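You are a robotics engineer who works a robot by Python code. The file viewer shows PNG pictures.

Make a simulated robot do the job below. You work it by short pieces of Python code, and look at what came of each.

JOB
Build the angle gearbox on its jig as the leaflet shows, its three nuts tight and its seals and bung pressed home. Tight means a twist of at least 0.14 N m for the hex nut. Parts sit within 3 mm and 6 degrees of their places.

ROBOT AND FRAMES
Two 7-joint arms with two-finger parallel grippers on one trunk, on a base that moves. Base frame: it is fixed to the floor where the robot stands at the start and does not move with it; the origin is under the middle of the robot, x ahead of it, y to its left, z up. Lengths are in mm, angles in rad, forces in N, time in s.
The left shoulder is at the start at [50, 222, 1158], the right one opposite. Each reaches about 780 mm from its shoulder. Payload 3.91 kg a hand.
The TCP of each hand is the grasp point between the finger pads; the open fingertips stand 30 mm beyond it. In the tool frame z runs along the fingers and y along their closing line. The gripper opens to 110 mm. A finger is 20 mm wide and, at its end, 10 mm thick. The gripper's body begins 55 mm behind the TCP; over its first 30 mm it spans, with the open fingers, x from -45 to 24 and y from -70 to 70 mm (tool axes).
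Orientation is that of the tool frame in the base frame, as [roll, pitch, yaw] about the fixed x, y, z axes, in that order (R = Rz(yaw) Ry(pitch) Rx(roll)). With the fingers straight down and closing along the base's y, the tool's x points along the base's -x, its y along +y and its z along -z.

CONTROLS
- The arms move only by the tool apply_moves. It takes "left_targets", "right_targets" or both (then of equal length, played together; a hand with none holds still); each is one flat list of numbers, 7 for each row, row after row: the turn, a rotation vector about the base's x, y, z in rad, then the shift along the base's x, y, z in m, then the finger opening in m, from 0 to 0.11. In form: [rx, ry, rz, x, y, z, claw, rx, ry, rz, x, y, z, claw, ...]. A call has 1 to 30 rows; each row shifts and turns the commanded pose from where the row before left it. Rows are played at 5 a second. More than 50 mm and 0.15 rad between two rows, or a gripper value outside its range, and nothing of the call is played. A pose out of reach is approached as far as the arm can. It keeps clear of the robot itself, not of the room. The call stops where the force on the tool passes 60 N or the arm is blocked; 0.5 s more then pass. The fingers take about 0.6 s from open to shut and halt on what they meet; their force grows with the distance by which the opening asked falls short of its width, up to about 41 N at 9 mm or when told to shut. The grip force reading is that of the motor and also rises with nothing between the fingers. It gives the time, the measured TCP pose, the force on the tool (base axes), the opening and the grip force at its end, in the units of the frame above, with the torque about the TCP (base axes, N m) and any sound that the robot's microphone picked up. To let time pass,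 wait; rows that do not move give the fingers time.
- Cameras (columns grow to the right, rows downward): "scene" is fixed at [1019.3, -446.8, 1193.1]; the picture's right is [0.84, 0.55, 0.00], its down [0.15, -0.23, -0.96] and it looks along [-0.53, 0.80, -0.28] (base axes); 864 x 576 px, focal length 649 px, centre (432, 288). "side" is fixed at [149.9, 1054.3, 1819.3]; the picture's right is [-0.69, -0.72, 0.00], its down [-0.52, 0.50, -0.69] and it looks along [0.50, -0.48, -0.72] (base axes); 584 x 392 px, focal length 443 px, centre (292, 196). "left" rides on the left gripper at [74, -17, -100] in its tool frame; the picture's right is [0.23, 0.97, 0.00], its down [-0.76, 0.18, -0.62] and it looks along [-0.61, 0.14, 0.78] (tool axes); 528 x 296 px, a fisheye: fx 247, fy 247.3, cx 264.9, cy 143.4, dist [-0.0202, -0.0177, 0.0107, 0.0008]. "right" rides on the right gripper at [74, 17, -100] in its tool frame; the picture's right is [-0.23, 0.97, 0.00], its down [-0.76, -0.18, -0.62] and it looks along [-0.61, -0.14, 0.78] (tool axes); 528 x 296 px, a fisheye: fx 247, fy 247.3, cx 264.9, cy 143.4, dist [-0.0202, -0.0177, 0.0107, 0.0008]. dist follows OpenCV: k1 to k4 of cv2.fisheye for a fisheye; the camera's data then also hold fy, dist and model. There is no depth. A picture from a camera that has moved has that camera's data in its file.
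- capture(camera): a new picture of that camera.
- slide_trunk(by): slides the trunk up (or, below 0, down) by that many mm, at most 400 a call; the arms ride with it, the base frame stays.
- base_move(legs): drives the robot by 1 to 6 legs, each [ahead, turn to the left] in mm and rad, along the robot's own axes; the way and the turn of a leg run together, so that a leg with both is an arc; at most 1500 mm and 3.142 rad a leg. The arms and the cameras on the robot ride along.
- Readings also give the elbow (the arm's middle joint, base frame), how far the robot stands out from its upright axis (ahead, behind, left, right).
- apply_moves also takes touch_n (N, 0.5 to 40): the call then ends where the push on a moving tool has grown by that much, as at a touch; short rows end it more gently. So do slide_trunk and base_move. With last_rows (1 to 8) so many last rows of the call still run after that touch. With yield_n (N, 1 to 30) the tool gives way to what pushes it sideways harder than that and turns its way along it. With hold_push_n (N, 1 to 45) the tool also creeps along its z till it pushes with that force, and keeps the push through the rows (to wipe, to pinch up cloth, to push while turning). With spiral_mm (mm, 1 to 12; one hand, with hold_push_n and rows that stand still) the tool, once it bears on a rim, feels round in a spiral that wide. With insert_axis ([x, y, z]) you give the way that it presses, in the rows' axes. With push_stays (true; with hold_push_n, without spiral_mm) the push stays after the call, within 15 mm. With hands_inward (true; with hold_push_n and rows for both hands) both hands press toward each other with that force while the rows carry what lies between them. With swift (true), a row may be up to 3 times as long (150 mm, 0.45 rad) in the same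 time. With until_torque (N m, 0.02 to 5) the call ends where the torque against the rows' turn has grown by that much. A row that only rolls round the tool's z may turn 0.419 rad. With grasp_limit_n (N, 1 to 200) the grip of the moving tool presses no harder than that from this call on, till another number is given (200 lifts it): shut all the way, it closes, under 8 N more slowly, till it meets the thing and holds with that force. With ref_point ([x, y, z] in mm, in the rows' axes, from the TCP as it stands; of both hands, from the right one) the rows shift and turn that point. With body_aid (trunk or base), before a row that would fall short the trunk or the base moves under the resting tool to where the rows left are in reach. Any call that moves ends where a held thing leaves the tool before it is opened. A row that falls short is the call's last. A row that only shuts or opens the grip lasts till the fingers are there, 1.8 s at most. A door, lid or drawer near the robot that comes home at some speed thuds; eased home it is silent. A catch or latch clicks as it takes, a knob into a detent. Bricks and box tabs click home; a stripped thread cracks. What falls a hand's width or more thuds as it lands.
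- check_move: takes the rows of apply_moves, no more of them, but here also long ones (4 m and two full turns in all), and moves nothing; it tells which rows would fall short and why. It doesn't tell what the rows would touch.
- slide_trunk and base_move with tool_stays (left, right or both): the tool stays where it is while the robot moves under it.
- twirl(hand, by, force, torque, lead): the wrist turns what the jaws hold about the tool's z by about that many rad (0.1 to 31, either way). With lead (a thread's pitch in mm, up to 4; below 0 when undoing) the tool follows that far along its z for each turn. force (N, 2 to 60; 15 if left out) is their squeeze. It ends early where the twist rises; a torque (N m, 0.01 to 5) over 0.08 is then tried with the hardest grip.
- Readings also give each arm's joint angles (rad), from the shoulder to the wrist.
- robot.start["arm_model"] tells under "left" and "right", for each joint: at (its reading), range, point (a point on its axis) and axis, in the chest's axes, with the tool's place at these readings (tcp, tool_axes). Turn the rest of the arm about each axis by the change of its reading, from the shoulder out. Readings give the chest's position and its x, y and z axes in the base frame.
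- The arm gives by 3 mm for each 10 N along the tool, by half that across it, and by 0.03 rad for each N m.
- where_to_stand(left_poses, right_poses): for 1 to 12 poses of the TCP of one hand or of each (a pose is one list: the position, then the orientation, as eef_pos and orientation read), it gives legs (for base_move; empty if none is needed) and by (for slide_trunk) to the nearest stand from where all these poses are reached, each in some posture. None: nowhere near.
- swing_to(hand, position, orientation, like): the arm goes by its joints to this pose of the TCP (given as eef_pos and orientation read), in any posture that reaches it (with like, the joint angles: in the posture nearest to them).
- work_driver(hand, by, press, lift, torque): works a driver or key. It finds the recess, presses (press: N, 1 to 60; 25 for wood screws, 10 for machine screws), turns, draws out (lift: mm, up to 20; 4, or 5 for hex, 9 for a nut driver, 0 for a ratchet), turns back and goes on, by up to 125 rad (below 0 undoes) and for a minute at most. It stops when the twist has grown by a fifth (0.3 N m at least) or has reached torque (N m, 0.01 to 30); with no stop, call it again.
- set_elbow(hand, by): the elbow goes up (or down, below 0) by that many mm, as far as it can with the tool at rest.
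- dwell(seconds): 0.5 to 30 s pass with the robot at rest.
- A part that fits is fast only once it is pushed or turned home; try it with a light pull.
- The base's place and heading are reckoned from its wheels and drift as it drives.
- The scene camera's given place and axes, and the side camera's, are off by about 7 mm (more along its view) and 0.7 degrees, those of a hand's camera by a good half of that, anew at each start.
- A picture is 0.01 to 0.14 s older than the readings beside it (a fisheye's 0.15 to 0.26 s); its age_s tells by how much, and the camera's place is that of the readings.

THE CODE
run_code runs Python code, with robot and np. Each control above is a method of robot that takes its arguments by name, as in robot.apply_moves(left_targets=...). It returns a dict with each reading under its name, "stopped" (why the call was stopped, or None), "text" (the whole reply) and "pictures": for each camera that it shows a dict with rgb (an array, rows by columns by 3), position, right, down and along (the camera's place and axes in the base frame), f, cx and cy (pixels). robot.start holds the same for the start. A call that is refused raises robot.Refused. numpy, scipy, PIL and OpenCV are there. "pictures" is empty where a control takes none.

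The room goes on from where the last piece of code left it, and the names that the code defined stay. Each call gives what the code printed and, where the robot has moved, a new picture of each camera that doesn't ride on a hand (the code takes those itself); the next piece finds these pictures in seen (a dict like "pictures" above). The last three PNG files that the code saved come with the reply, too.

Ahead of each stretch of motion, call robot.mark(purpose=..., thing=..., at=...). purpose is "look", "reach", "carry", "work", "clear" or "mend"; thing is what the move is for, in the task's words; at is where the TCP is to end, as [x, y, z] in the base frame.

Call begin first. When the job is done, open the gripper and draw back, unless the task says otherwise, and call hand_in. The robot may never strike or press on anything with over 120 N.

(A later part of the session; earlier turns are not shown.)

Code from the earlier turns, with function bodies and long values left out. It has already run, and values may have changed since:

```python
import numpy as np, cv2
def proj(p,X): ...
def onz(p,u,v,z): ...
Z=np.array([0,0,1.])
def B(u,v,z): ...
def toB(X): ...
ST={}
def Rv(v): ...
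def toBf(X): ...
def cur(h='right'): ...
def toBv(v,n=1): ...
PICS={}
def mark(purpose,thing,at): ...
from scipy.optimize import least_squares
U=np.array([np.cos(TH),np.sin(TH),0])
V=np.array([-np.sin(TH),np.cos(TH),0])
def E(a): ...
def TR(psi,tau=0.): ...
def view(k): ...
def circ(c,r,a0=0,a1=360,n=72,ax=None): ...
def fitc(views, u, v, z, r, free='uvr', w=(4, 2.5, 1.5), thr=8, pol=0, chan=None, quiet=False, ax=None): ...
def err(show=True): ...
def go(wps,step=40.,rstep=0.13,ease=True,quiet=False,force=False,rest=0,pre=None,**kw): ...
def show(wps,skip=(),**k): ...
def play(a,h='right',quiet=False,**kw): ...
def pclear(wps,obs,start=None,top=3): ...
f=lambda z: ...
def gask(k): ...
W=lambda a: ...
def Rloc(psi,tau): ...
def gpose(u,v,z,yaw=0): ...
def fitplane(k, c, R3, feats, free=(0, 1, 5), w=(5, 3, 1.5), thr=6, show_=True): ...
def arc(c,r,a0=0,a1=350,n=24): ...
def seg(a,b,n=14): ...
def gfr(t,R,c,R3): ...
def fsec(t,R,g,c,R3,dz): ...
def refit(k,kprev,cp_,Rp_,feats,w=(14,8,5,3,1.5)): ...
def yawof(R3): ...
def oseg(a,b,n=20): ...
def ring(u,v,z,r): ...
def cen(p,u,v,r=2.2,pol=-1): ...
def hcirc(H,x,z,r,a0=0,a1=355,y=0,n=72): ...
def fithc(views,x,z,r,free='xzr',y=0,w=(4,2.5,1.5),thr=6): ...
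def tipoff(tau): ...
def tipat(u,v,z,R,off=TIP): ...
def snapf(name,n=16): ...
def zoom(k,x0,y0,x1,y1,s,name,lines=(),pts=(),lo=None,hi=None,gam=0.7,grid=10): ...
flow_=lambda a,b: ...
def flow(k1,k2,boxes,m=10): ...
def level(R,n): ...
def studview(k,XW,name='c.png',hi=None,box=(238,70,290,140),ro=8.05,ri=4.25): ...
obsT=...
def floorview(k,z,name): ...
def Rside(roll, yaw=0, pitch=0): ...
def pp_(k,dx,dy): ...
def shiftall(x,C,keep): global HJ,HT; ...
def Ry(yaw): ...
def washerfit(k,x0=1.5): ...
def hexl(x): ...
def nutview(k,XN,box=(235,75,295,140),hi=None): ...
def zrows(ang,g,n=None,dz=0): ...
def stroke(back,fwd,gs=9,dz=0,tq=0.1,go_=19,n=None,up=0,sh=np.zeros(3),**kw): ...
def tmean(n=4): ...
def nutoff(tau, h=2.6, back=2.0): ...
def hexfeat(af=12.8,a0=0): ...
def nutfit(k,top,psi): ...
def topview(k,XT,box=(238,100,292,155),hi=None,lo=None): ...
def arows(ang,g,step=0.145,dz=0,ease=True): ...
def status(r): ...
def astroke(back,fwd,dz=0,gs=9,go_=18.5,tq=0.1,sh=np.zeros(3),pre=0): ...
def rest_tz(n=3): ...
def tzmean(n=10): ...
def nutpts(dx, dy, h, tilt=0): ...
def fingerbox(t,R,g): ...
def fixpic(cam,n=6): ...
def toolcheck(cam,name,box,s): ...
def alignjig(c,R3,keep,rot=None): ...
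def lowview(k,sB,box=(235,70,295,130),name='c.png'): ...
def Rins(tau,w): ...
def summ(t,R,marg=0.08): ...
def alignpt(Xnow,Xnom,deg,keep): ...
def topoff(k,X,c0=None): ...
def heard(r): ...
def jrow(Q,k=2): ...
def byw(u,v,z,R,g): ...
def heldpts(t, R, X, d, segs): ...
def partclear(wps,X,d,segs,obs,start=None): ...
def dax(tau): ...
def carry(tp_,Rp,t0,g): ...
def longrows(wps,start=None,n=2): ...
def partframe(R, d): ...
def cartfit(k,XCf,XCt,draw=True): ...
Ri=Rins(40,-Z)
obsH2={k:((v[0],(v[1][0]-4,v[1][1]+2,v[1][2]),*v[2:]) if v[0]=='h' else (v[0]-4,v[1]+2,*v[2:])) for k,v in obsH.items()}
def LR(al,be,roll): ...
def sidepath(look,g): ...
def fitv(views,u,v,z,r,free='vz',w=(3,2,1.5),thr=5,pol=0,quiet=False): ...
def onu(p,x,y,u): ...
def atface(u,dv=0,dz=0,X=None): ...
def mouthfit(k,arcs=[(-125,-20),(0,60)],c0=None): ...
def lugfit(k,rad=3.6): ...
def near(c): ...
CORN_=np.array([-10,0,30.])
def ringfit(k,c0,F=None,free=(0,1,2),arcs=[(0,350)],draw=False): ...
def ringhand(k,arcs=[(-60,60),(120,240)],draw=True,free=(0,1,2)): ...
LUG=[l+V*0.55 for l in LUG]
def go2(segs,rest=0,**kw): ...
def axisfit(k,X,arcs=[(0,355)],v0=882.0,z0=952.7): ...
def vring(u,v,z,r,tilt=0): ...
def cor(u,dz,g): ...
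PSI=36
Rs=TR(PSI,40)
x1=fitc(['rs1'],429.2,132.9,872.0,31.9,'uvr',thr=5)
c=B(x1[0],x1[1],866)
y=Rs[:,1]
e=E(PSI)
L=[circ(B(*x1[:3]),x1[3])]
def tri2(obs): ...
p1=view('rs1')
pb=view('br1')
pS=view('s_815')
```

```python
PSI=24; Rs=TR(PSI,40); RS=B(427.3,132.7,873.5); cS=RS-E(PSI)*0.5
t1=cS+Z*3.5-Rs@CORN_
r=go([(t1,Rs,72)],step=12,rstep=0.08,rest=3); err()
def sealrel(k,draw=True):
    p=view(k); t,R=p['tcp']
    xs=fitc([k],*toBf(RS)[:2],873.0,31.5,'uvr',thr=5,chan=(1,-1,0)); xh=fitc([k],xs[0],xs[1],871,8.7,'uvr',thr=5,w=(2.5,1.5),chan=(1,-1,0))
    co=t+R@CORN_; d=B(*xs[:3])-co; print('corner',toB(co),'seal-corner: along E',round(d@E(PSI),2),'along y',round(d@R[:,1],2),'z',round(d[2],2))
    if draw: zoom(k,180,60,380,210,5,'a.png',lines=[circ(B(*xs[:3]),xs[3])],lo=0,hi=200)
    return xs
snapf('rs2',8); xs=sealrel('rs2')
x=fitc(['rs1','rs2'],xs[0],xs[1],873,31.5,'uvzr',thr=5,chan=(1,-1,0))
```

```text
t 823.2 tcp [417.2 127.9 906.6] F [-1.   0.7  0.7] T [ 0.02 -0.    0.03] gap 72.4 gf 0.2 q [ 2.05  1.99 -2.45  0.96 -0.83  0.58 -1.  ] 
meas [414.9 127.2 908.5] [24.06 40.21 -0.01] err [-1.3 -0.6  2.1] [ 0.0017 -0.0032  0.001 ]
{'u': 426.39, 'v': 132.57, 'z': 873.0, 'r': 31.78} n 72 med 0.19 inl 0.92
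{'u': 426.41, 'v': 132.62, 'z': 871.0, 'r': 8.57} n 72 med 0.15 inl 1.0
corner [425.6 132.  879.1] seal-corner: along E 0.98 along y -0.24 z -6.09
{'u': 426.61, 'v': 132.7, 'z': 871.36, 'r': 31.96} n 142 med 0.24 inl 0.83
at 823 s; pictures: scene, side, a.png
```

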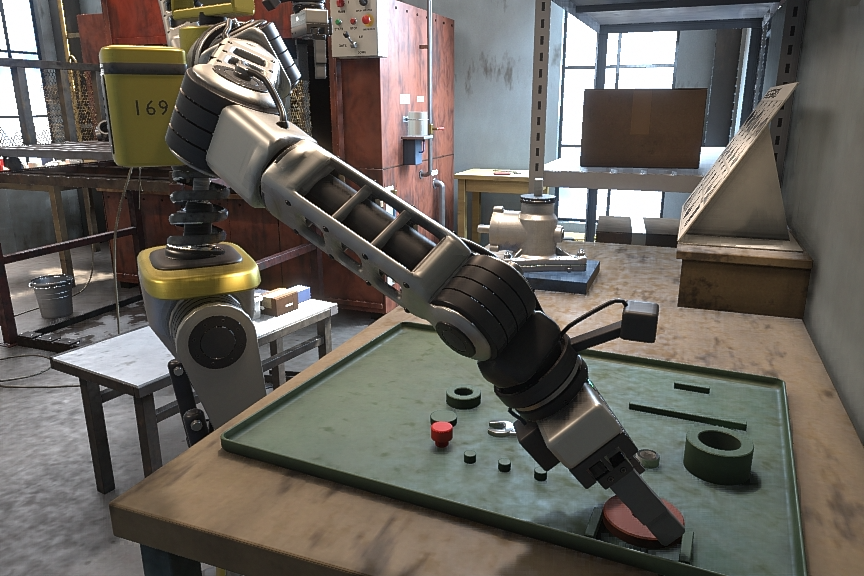

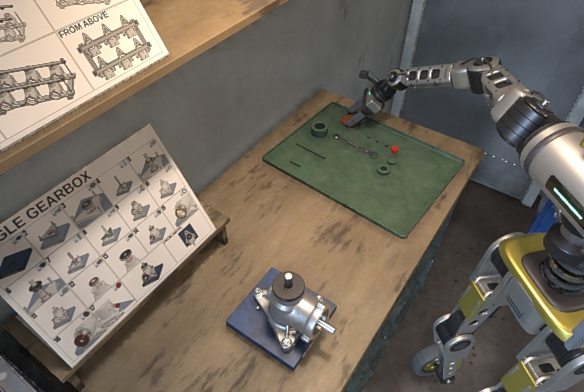

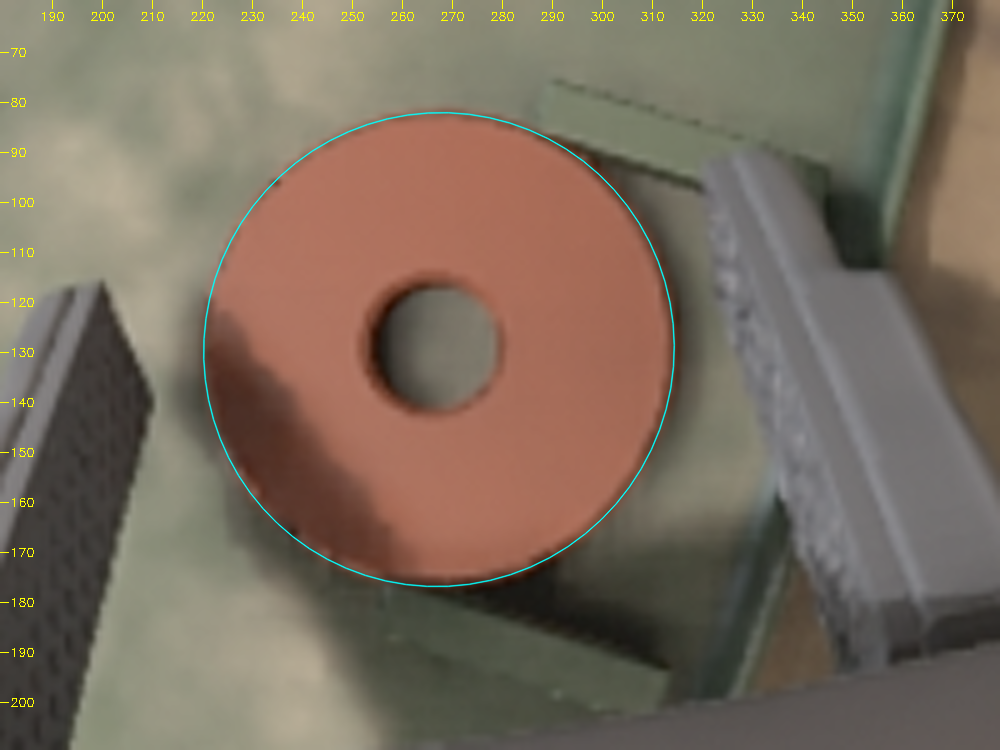

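```python
p,R,g=cur()
r=go([(p-Z*13.2+E(PSI)*0.3,R,72)],step=5,rest=3); err()
snapf('rs3',8); xs=sealrel('rs3')
```

```text
t 824.5 tcp [416.2 127.4 892.9] F [0.1 0.5 0.6] T [0.02 0.03 0.05] gap 72.4 gf 0.0 q [ 2.13  2.   -2.52  0.92 -0.81  0.58 -1.04] 
meas [415.  126.3 893.6] [24.1  40.2  -0.01] err [-1.5 -1.6  0.4] [ 0.0017 -0.0031  0.0018]
{'u': 427.27, 'v': 132.69, 'z': 873.0, 'r': 31.35} n 72 med 0.24 inl 0.92
{'u': 427.26, 'v': 132.84, 'z': 871.0, 'r': 8.51} n 72 med 0.19 inl 0.99
corner [425.7 131.1 864.2] seal-corner: along E 2.06 along y -0.79 z 8.81
at 825 s; pictures: scene, side, a.png
```

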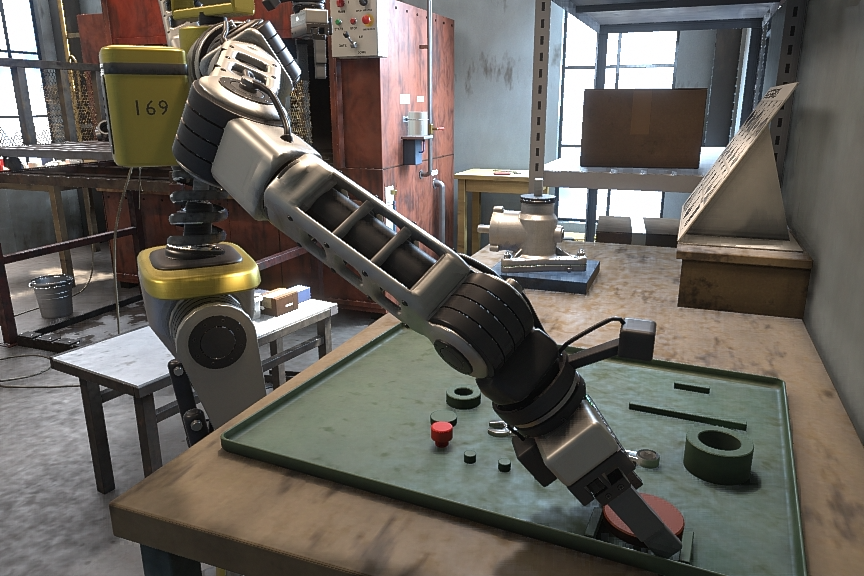

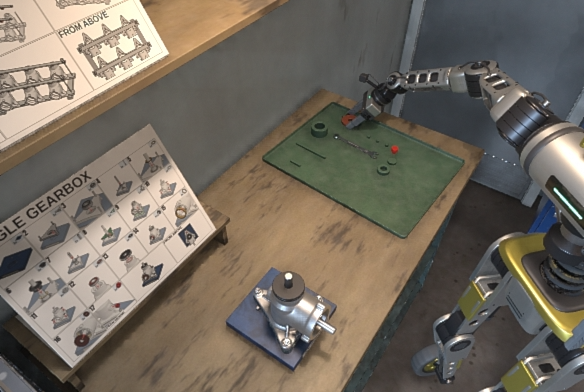

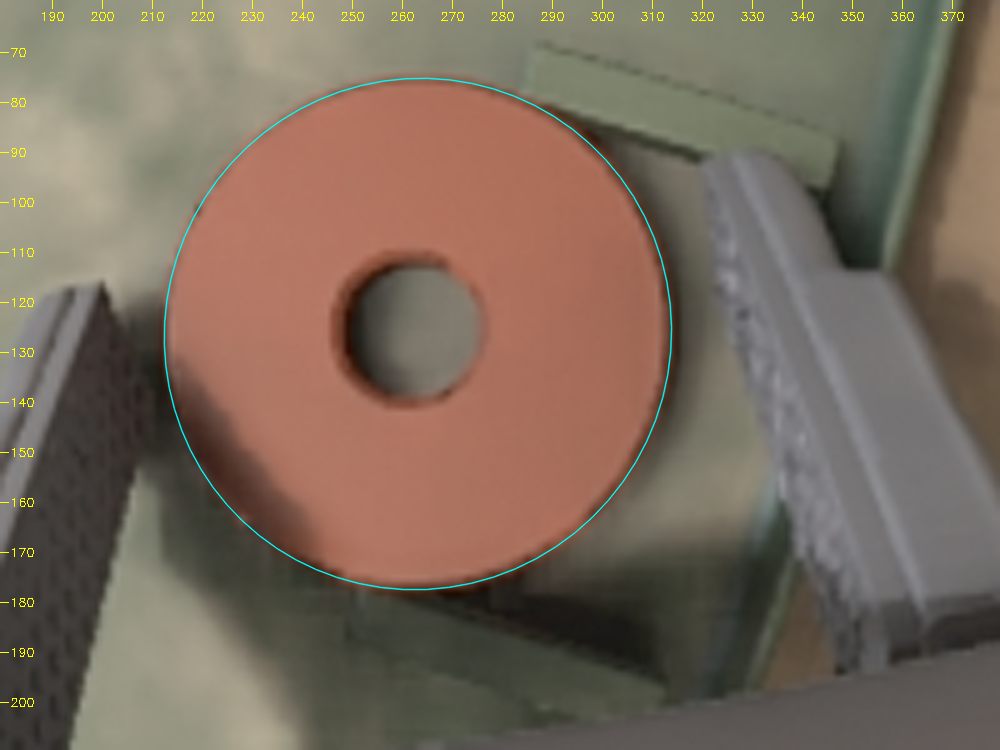

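```python
r=play([[0,0,0,0,0,0,g_/1000] for g_ in(68,64,61,58,58,58)])
snapf('rs4',8); xs=sealrel('rs4')
```

```text
t 826.3 tcp [416.  127.8 892.9] F [-1.4  1.2 -0.6] T [ 0.07 -0.    0.05] gap 61.5 gf 15.9 q [ 2.13  2.   -2.52  0.92 -0.81  0.58 -1.04] 
{'u': 427.04, 'v': 132.37, 'z': 873.0, 'r': 31.41} n 69 med 0.34 inl 0.81
{'u': 427.08, 'v': 132.43, 'z': 871.0, 'r': 8.53} n 72 med 0.2 inl 0.93
corner [425.5 131.5 864.1] seal-corner: along E 1.74 along y -0.15 z 8.9
at 826 s; pictures: scene, side, a.png
```

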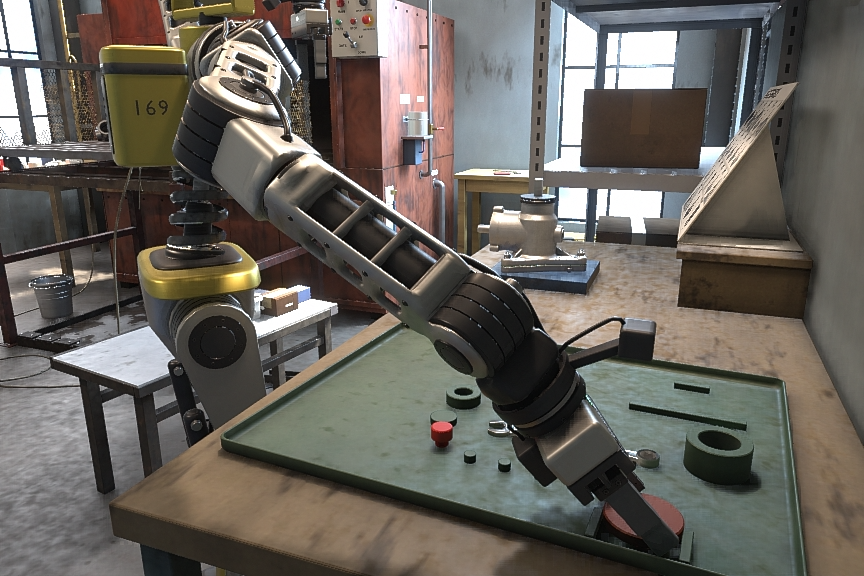

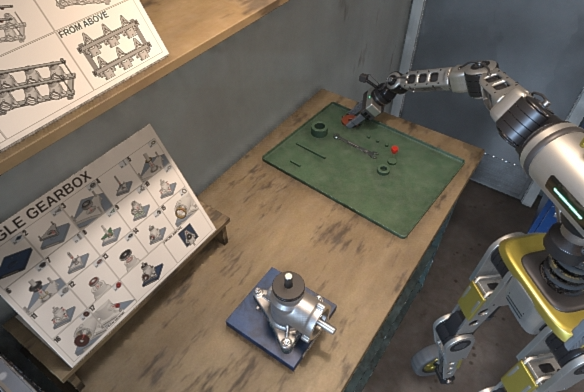

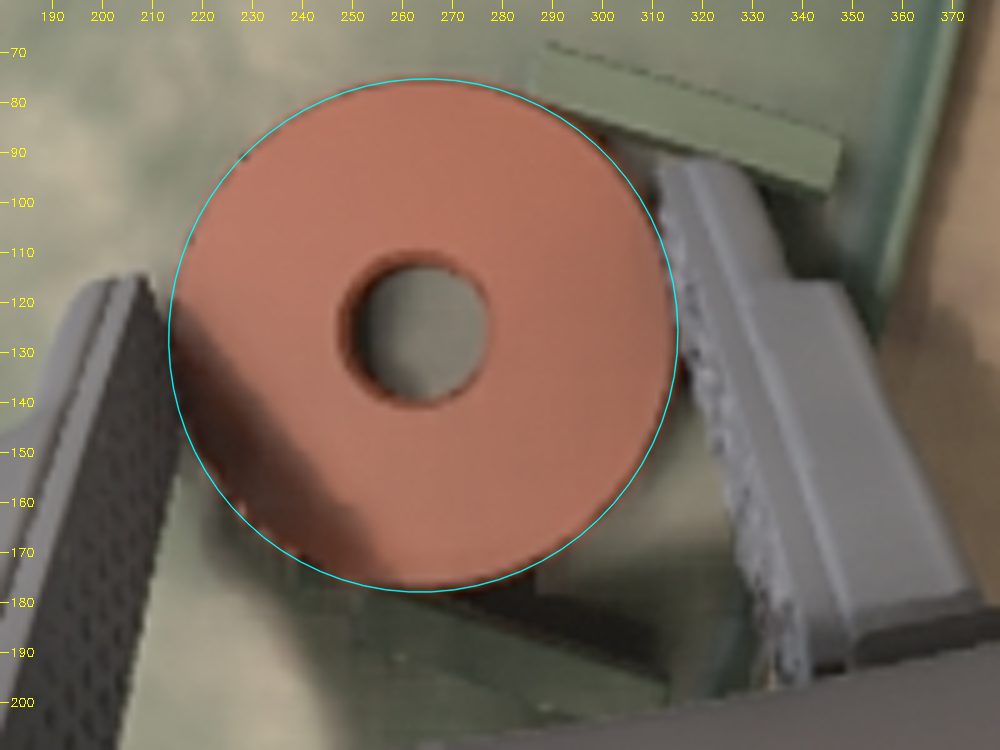

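```python
t4,R4=view('rs4')['tcp']; XS=R4.T@(B(427.06,132.4,873.0)-t4); print('seal top centre in tool',XS.round(2), 'axis', (R4.T@-Z).round(3), dax(40).round(3))
p,R,g=cur(); mark('carry','red seal',atface(80,0,0,XS))
r=go([(p+Z*2,R,55),(p+Z*28,R,55)],step=10,rest=2)
snapf('rs5',8)
def sealhand(k,draw=True,arcs=[(-60,60),(120,240)]):
    t,R=view(k)['tcp']; F=partframe(R,dax(40)); c0=t+R@XS
    p=dict(view(k)); im=p['rgb'].astype(np.float32); d=np.clip(im[...,0]-im[...,1],0,255)*2
    PICS['_tmp']=dict(PICS[k]); PICS['_tmp']['rgb']=np.dstack([d,d,d])
    c,F2,L=fitplane('_tmp',c0,F,[arc((0,0),31.41,a,b,int((b-a)/6)+2) for a,b in arcs],free=(0,1,2),w=(2.2,1.5),thr=10)
    ch,F3,L2=fitplane('_tmp',c0+R@dax(40)*2,F,[arc((0,0),8.53,0,350,40)],free=(0,1),w=(2.2,1.5),thr=10)
    if draw: zoom(k,180,60,380,210,5,'a.png',lines=L+L2,lo=0,hi=220)
    return R.T@(c-t),R.T@(ch-t)
print(sealhand('rs4',False)); print(sealhand('rs5'))
```

```text
seal top centre in tool [-2.9  -0.16 24.34] axis [-0.645  0.001  0.764] [-0.643  0.     0.766]
t 827.4 tcp [416.2 127.8 922.4] F [-0.7  0.2 -0.1] T [-0.01  0.01  0.02] gap 61.2 gf 23.8 q [ 1.98  2.   -2.35  1.   -0.88  0.6  -0.94] 
plane _tmp [0.03 0.02 0.07] [0. 0. 0.] 44 0.25 0.89
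plane _tmp [0.07 0.04 0.  ] [0. 0. 0.] 40 0.18 0.92
(array([-2.87660448, -0.14108898, 24.26869064]), array([-4.23964249, -0.12129958, 25.82788334]))
plane _tmp [-0.09  0.47 -0.36] [0. 0. 0.] 42 0.19 0.93
plane _tmp [-0.02  0.02  0.  ] [0. 0. 0.] 40 0.28 0.88
(array([-3.06054293,  0.30293803, 24.67041351]), array([-4.16699582, -0.14738753, 25.88884113]))
at 827 s; pictures: scene, side, a.png
```

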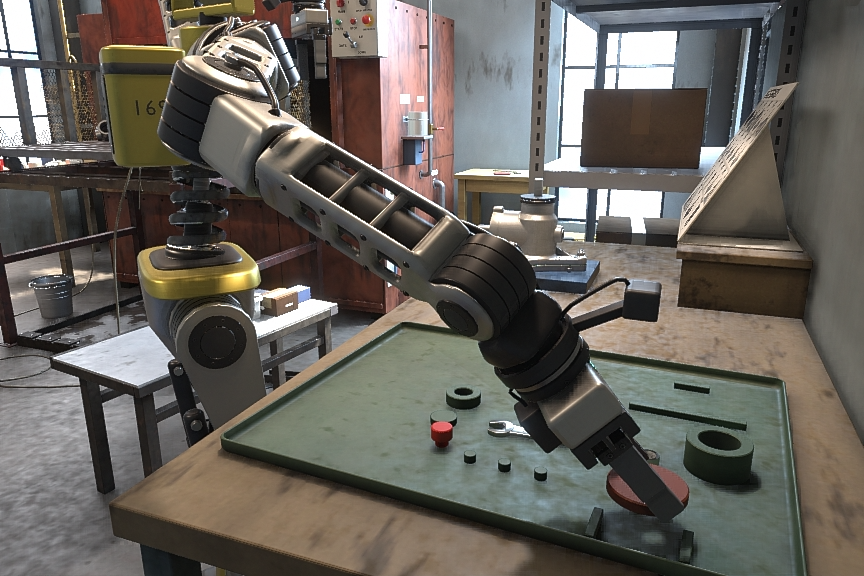

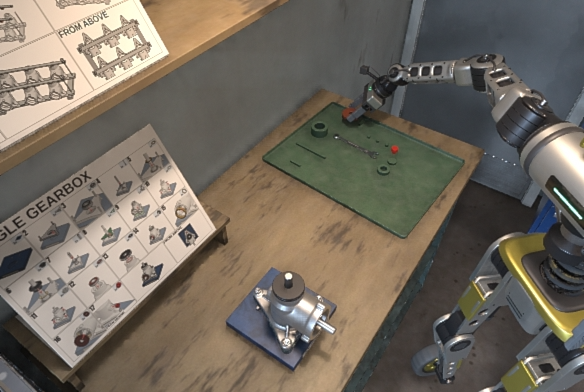

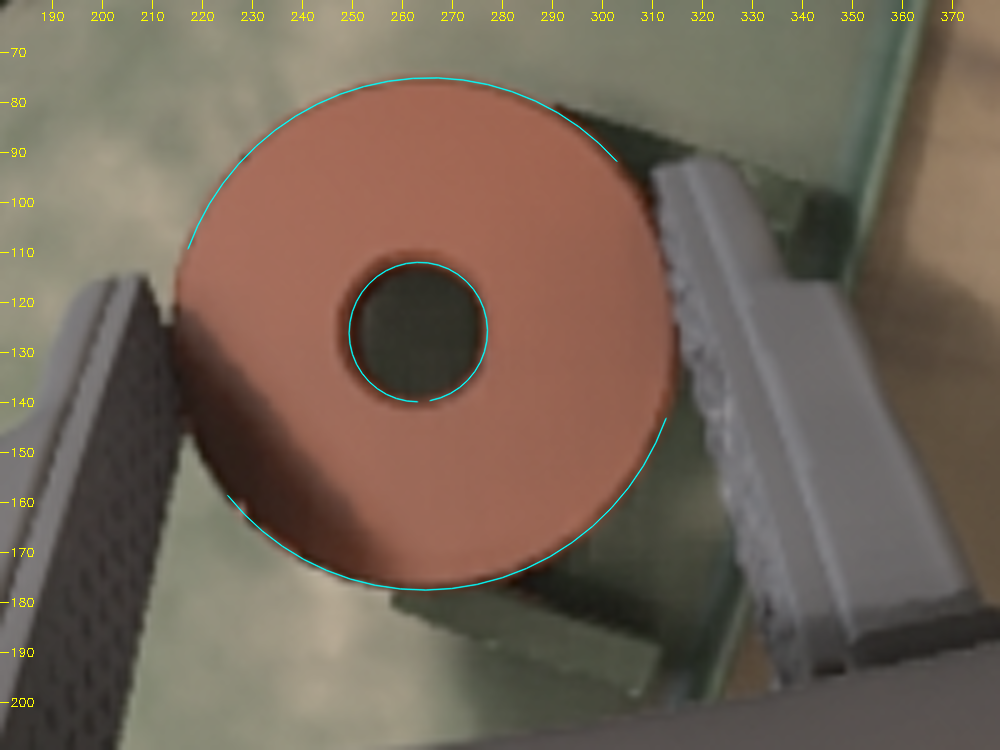

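```python
XS=np.array([-3.0,0.1,24.5]); XSf=XS+9*dax(40)
PICS['s_827']=fixpic('S0',10); t,R=view('rs5')['tcp']
ct=t+R@XS; cf=t+R@XSf
c=proj(view('s_827'),ct)[0]; x0,y0=int(c[0]-55),int(c[1]-35)
zoom('s_827',x0,y0,x0+110,y0+80,9,'a.png',lines=[circ(ct,31.4),circ(cf,31.4)],lo=0,hi=170)
g=55
w1=[byw(255,335,1128,LR(26,35,20),g), byw(125,640,1160,LR(20,20,100),g), byw(-85,750,1122,LR(10,37,157),g), (atface(22,-45,6,XSf),Ri,g)]
w2=[(atface(27,-12,1,XSf),Ri,g),(atface(40,0,0,XSf),Ri,g)]
show(w1+w2); pclear(w1+w2,obsH2); partclear(w1+w2,XS,dax(40),[(0,9,31.5)],{**obsH2,**{k:v for k,v in obsT.items() if k in('cb','bung')}})
print(robot.check_move(right_targets=longrows(w1+w2))['text'][:300])
```

```text
rows 28 worst 0.2 arm clear (105, 'tray') qend [ 1.38 -0.28 -1.9   1.06 -2.28  1.8  -0.89] margin [1.12 0.12 0.29 0.44 0.56 0.08 2.11] maxwd 526 elbow z 1176
   hand clear (34, 'cartb')
[(19.9, 'f-', 'pin', [10.0, 882.0, 966.0]), (20.3, 'f+', 'pin', [5.0, 879.0, 966.0]), (40.6, 'f+', 'boss', [19.0, 781.0, 970.0])]
part [(15.4, 'cb', [402.0, 217.0, 944.0]), (16.2, 'cb', [404.0, 205.0, 941.0])]
every row is in reach
at 827 s; pictures: scene, side, a.png
```

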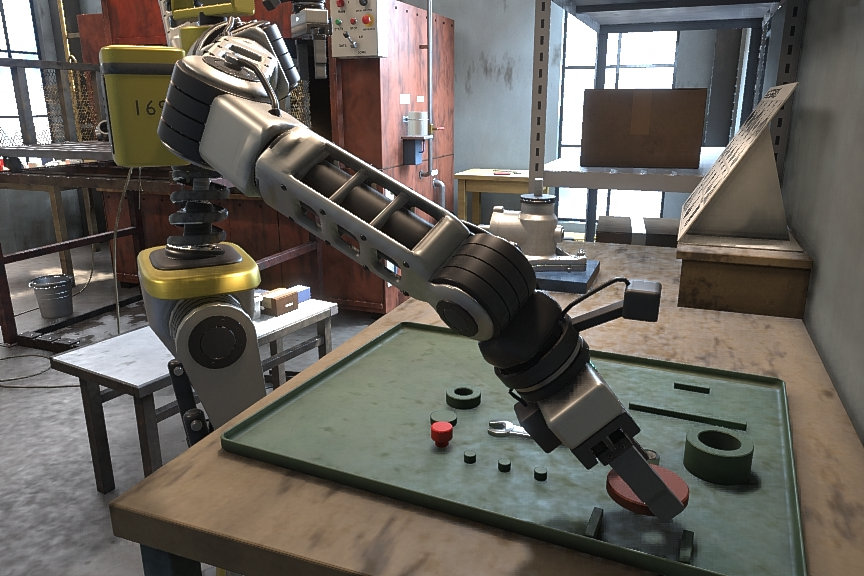

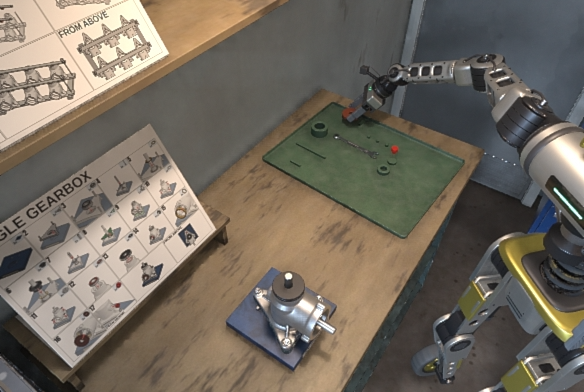

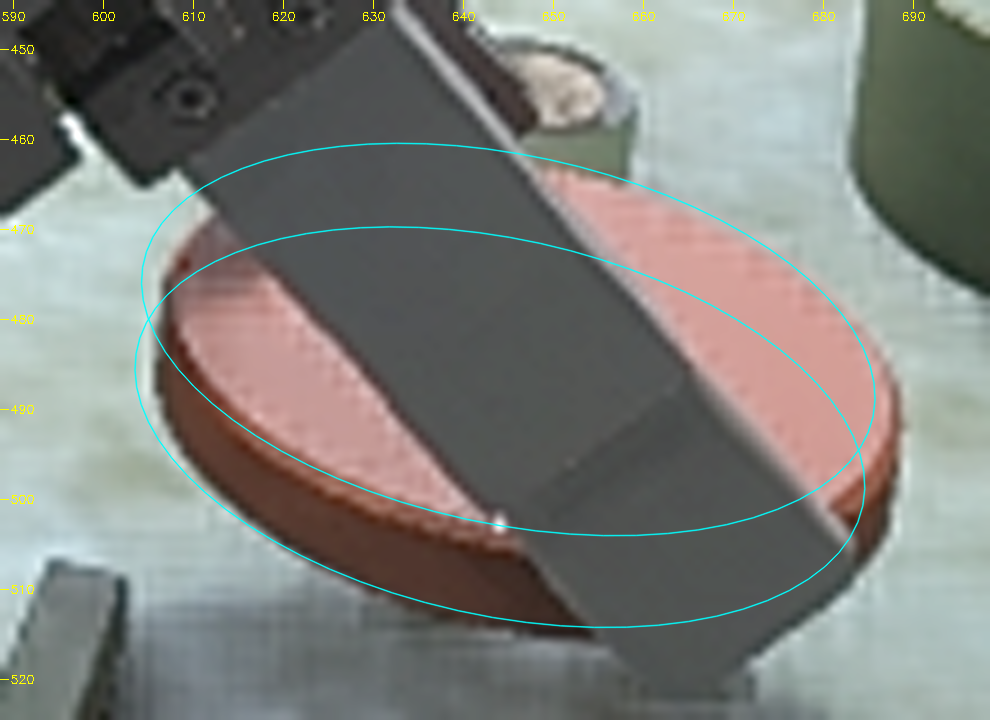

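```python
r=go2([(w1,40),(w2,16)],rest=3); err(); heard(r)
snapf('rs6',12); print(sealhand('rs6',False))
t,R=view('rs6')['tcp']; print('front',toB(t+R@XSf),'axis',toBv(R@dax(40)*100))
zoom('rs6',180,50,380,210,5,'a.png',lines=[circ(B(48,882.2,952.7),8.5,ax=(V,Z)),circ(B(83.2,882.2,952.7),41,ax=(V,Z))],lo=0,hi=220)
```

```text
t 835.0 tcp [ 10.7 880.1 967.3] F [ 0.6 -1.   0.2] T [ 0.02 -0.    0.02] gap 61.2 gf 24.3 q [ 1.47 -0.3  -2.03  1.07 -2.11  1.72 -0.83] 
meas [  9.8 879.4 967.9] [179.87 -49.5    0.08] err [-0.5 -2.9  1.8] [ 0.0013  0.0087 -0.0022]
plane _tmp [0.4  0.2  1.39] [0. 0. 0.] 42 0.13 0.88
plane _tmp [-0.23  0.15  0.  ] [0. 0. 0.] 34 0.4 0.65
(array([-2.41555713,  0.30411511, 23.17963664]), array([-4.10957639,  0.24608082, 26.17976944]))
front [ 39.4 879.5 954.2] axis [100.   -0.2  -0.9]
at 835 s; pictures: scene, side, a.png
```

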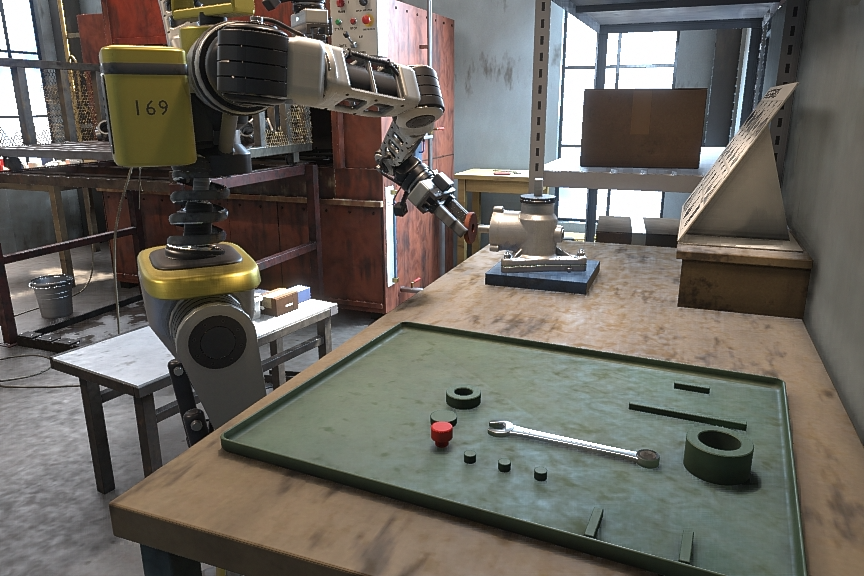

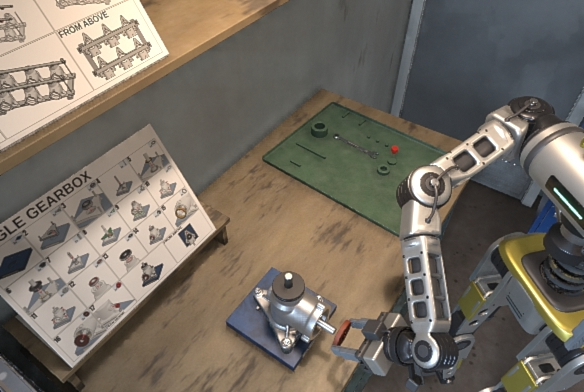

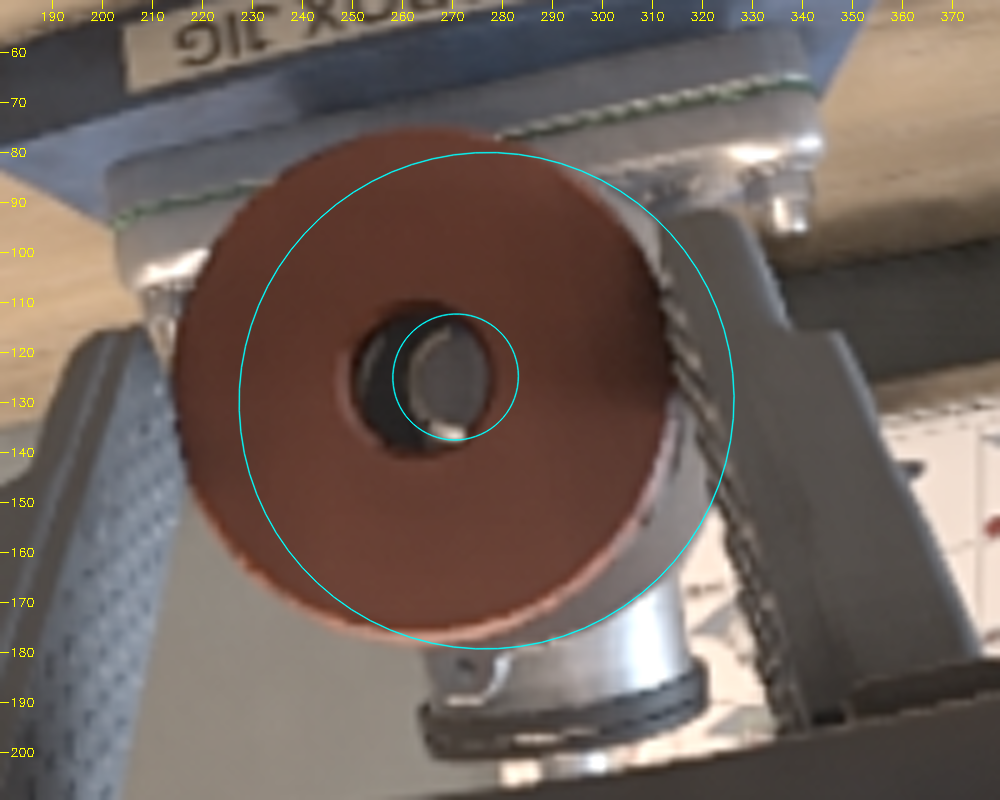

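```python
zoom('rs6',240,100,300,150,16,'a.png',lo=10,hi=130,gam=0.8)
PICS['s_835']=fixpic('S0',10); PICS['d_835']=fixpic('D0',10)
t,R=view('rs6')['tcp']; F=(R[:,1],np.cross(R@dax(40),R[:,1]))
Ls=[circ(t+R@XS,31.4,ax=F),circ(t+R@XSf,31.4,ax=F)]
zoom('s_835',440,190,530,260,11,'b.png',lines=Ls,lo=0,hi=220)
zoom('d_835',305,305,375,365,14,'c.png',lines=Ls,lo=0,hi=220)
```

```text
at 835 s; pictures: a.png, b.png, c.png
```

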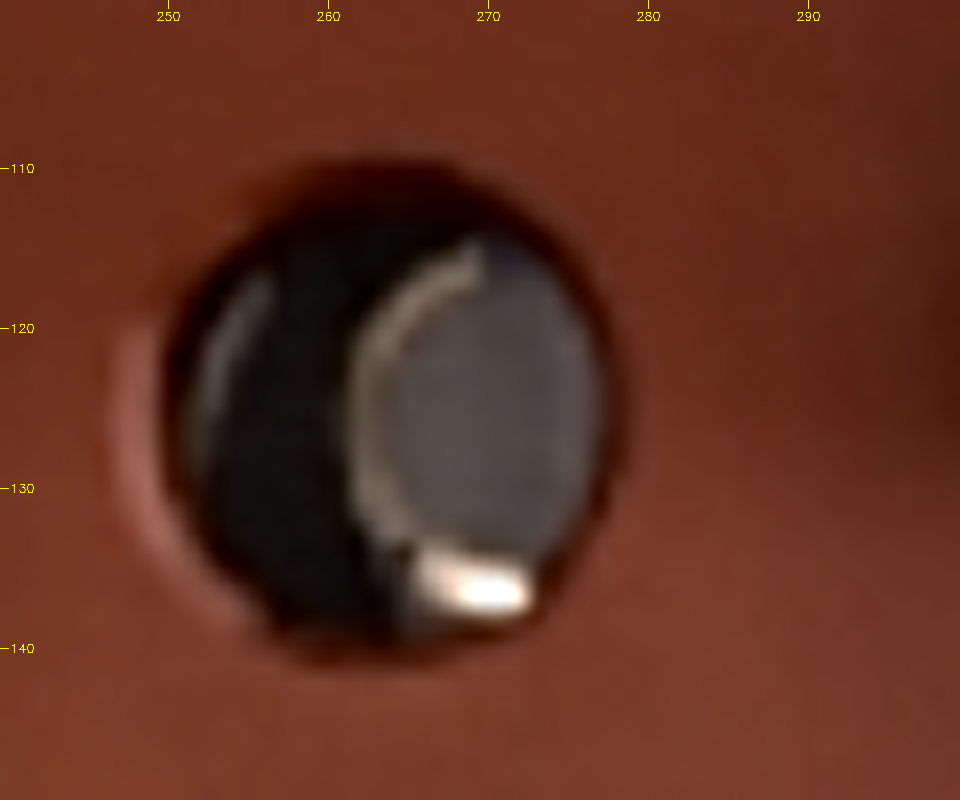

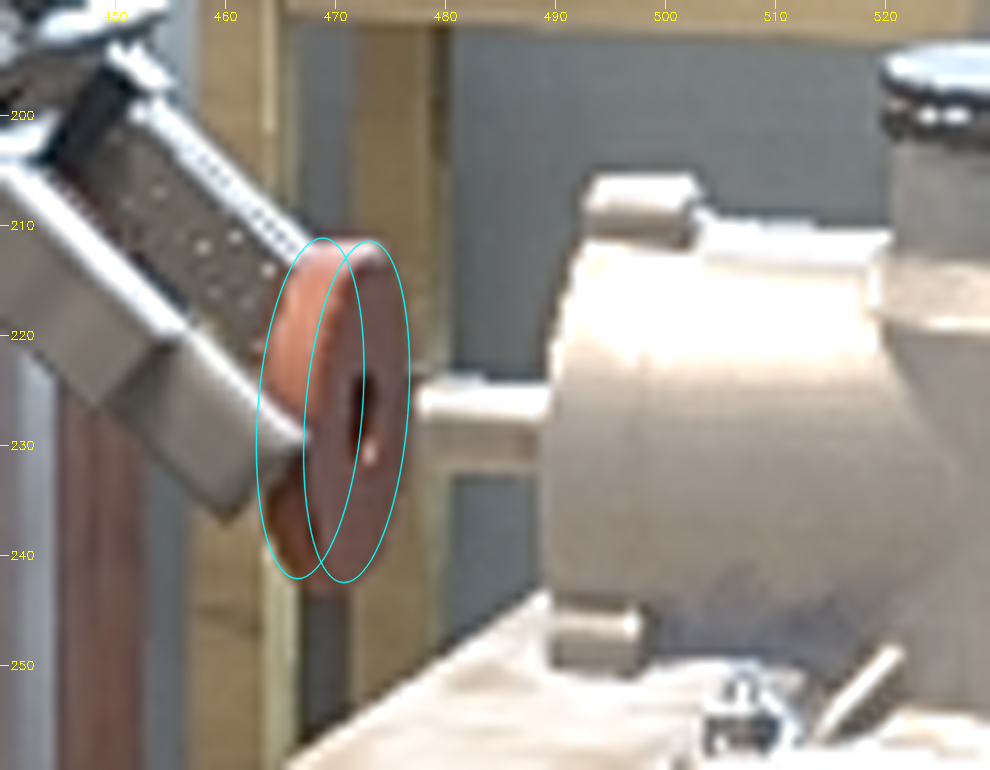

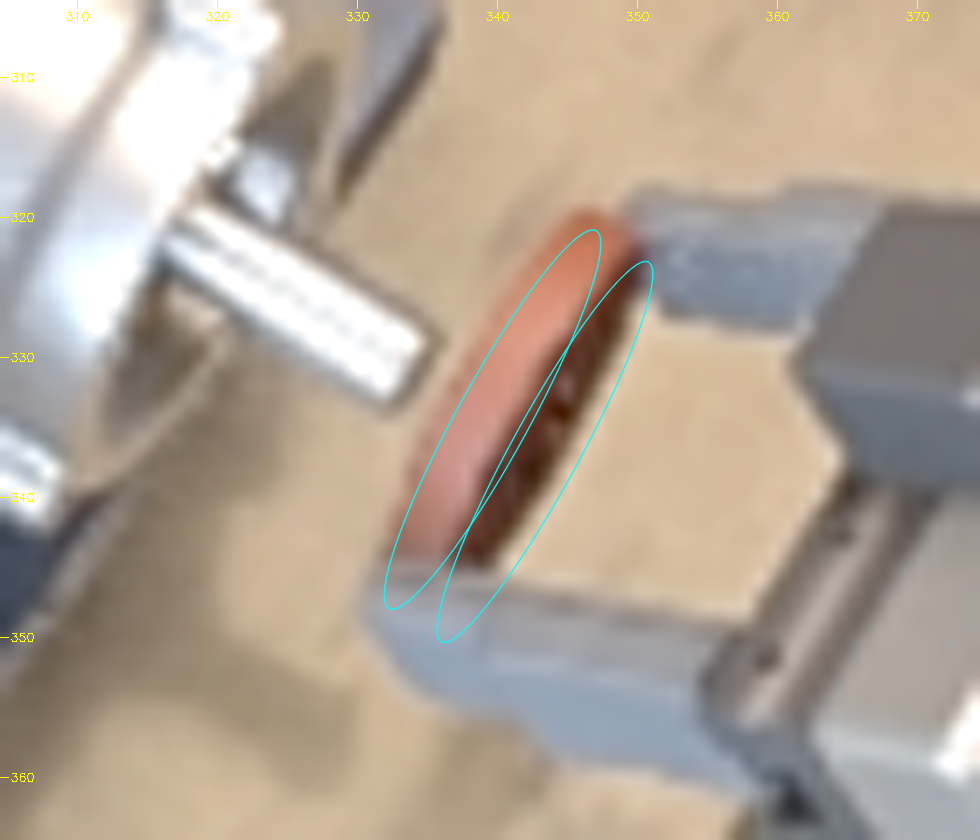

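```python
p=view('rs6'); t,R=p['tcp']
c0=toBf(onu(p,273.7,125.7,49.5)); print(c0)
# which arc is visible (left side of the picture)
for a in range(0,360,45): print(a,proj(p,circ(B(*c0),8.5,a,a+1,2,ax=(V,Z)))[0].round(1),end='; ')
print()
xe=fitv([('rs6',110,230)],49.5,c0[1],c0[2],8.5,'vz',w=(2,1.5),pol=-1,thr=5)
xl=onu(p,272.6,182.7,83.2); print('top lug',toB(xl),toB(LUG[0]),[toB(l) for l in LUG])
cf=t+R@XSf; print('front',toB(cf),'d',toBv(B(*xe[:3])-cf))
zoom('rs6',240,100,300,150,16,'a.png',lo=10,hi=130,gam=0.8,lines=[circ(B(*xe[:3]),8.5,ax=(V,Z)),circ(t+R@(XSf-1.0*dax(40)),8.6,ax=(V,Z)),circ(t+R@(XS+1.0*dax(40)),8.6,ax=(V,Z))])
```

```text
[ 49.5        884.10698697 953.58783263]
0 [286.  123.4]; 45 [284.  132.8]; 90 [275.9 138.1]; 135 [266.6 136. ]; 180 [261.5 128. ]; 225 [263.5 118.7]; 270 [271.5 113.5]; 315 [280.8 115.4]; 
{'u': 49.5, 'v': 883.97, 'z': 953.66, 'r': 8.5} n 72 med 0.2 inl 0.92
top lug [ 83.2 872.  995.5] [ 83.2 851.  921.4] [array([ 83.2, 851. , 921.4]), array([ 83.2, 925.3, 941. ]), array([ 83.2, 871. , 995.7])]
front [ 39.4 879.5 954.2] d [10.1  4.5 -0.5]
at 835 s; pictures: a.png
```

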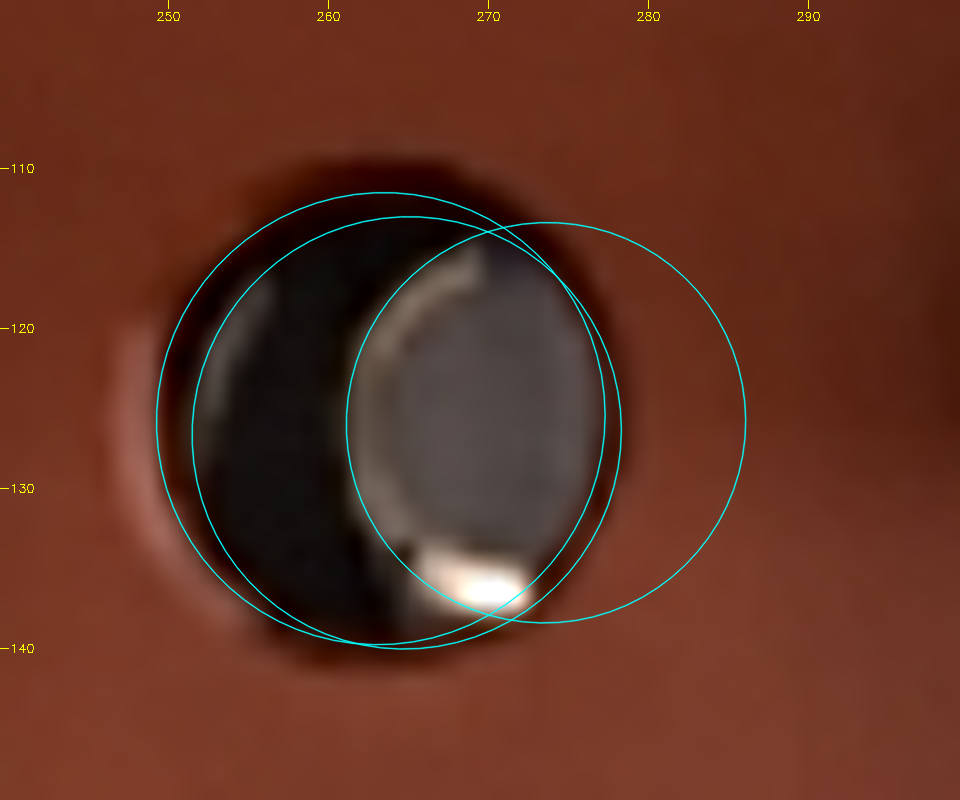

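```python
p,R,g=cur()
r=go([(p+U*4.5+V*3.6-Z*0.4,R,g)],step=3,rest=3); err()
def shaftrel(k,arcs=[(0,355)],u=49.5):
    p=view(k); t,R=p['tcp']; cf=t+R@XSf; c=toBf(cf)
    xe=fitv([(k,a,b) for a,b in arcs],u,c[1],c[2],8.5,'vz',w=(3,2,1.5),pol=-1,thr=5)
    d=B(*xe[:3])-cf; print('front',toB(cf),'shaft-front',toBv(d),'axis',toBv(R@dax(40)*100),'F',toBv(ST['right_wrist_force']))
    zoom(k,240,100,300,150,16,'a.png',lo=10,hi=130,gam=0.8,lines=[circ(B(*xe[:3]),8.5,ax=(V,Z)),circ(t+R@(XS+1.0*dax(40)),8.6,ax=(V,Z))])
    return d
snapf('rs7',12); d=shaftrel('rs7',[(100,260)])
```

```text
t 836.1 tcp [ 13.4 883.7 967.2] F [ 0.   0.7 -0.4] T [-0.03  0.01  0.  ] gap 61.2 gf 24.1 q [ 1.47 -0.3  -2.03  1.05 -2.11  1.71 -0.85] 
meas [ 14.  882.3 968.3] [179.84 -49.34   0.17] err [-0.8 -3.6  2.6] [ 0.003   0.0115 -0.0028]
{'u': 49.5, 'v': 882.16, 'z': 953.33, 'r': 8.5} n 69 med 0.13 inl 0.97
front [ 43.6 882.3 954.5] shaft-front [ 5.9 -0.2 -1.2] axis [100.   -0.3  -1.1] F [ 0.   0.7 -0.4]
at 836 s; pictures: scene, side, a.png
```

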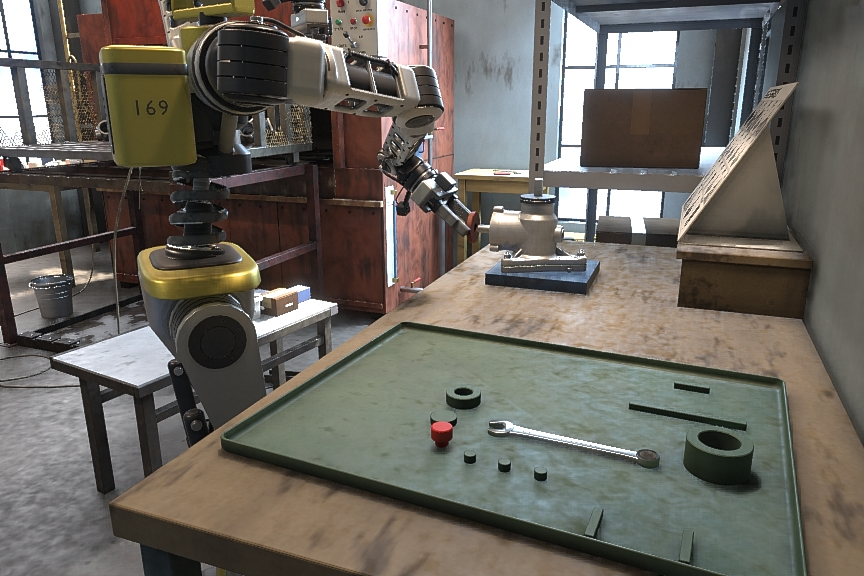

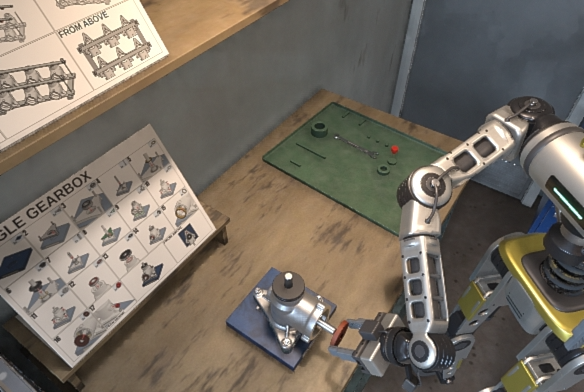

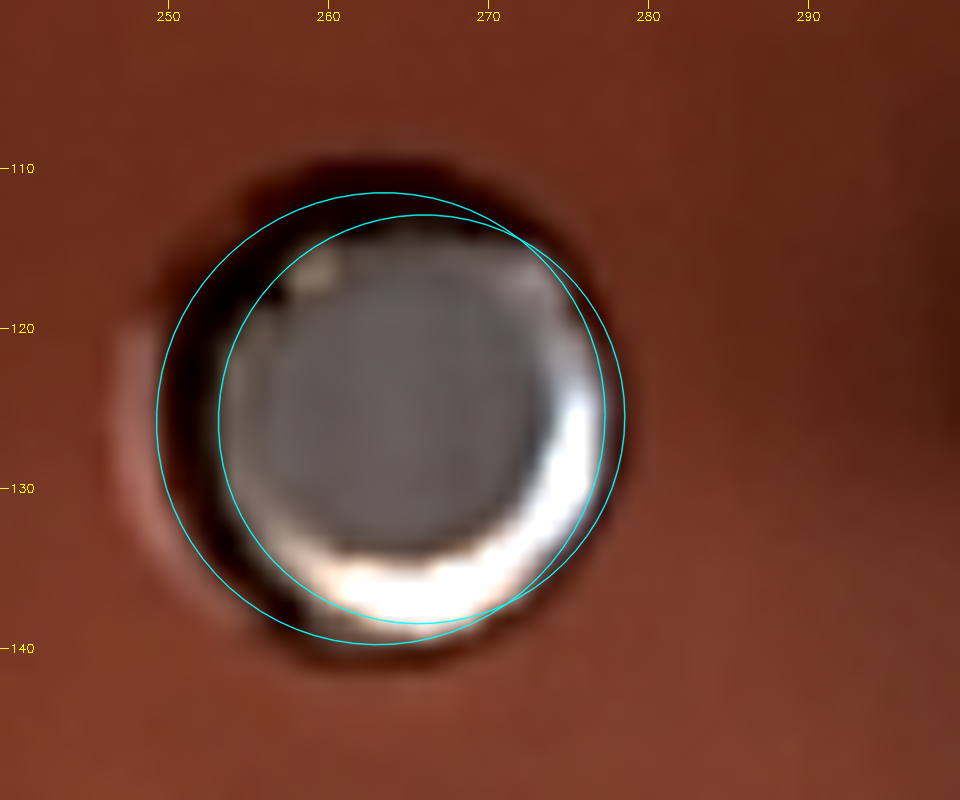

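```python
p,R,g=cur(); R2=Rv(-0.008*V)@R; cf=p+R@XSf
pa=cf+U*2.5-Z*0.9-V*0.2-R2@XSf
r=go([(pa,R2,g),(pa+U*16,R2,g)],step=2.0,ease=False,touch_n=6); err(); heard(r)
snapf('rs8',12); print(sealhand('rs8')); t,R=view('rs8')['tcp']; print('front',toB(t+R@XSf),'axis',toBv(R@dax(40)*100),'F',toBv(ST['right_wrist_force']))
```

```text
t 838.2 tcp [ 23.  884.2 965.8] F [ 0.6 -1.5  0.2] T [-0.05 -0.01 -0.03] gap 61.2 gf 23.8 q [ 1.46 -0.3  -2.04  1.03 -2.12  1.7  -0.86] stopped in row 8 (right hand): the force on the tool changed by as much as was asked; the commanded pose now lies on the row's line, as far along as the tool got
meas [ 22.6 882.4 966.4] [179.74 -50.08  -0.29] err [-0.4 -3.4  1.1] [-0.0051 -0.0014 -0.0046]
plane _tmp [0.39 0.22 1.48] [0. 0. 0.] 43 0.12 0.93
plane _tmp [ 0.61 -0.25  0.  ] [0. 0. 0.] 31 0.32 0.71
(array([-2.35002765,  0.31856129, 23.1188929 ]), array([-4.75041678, -0.14961085, 25.6420405 ]))
front [ 52.3 882.3 953. ] axis [100.   -0.5   0.1] F [ 0.6 -1.5  0.2]
at 838 s; pictures: scene, side, a.png
```

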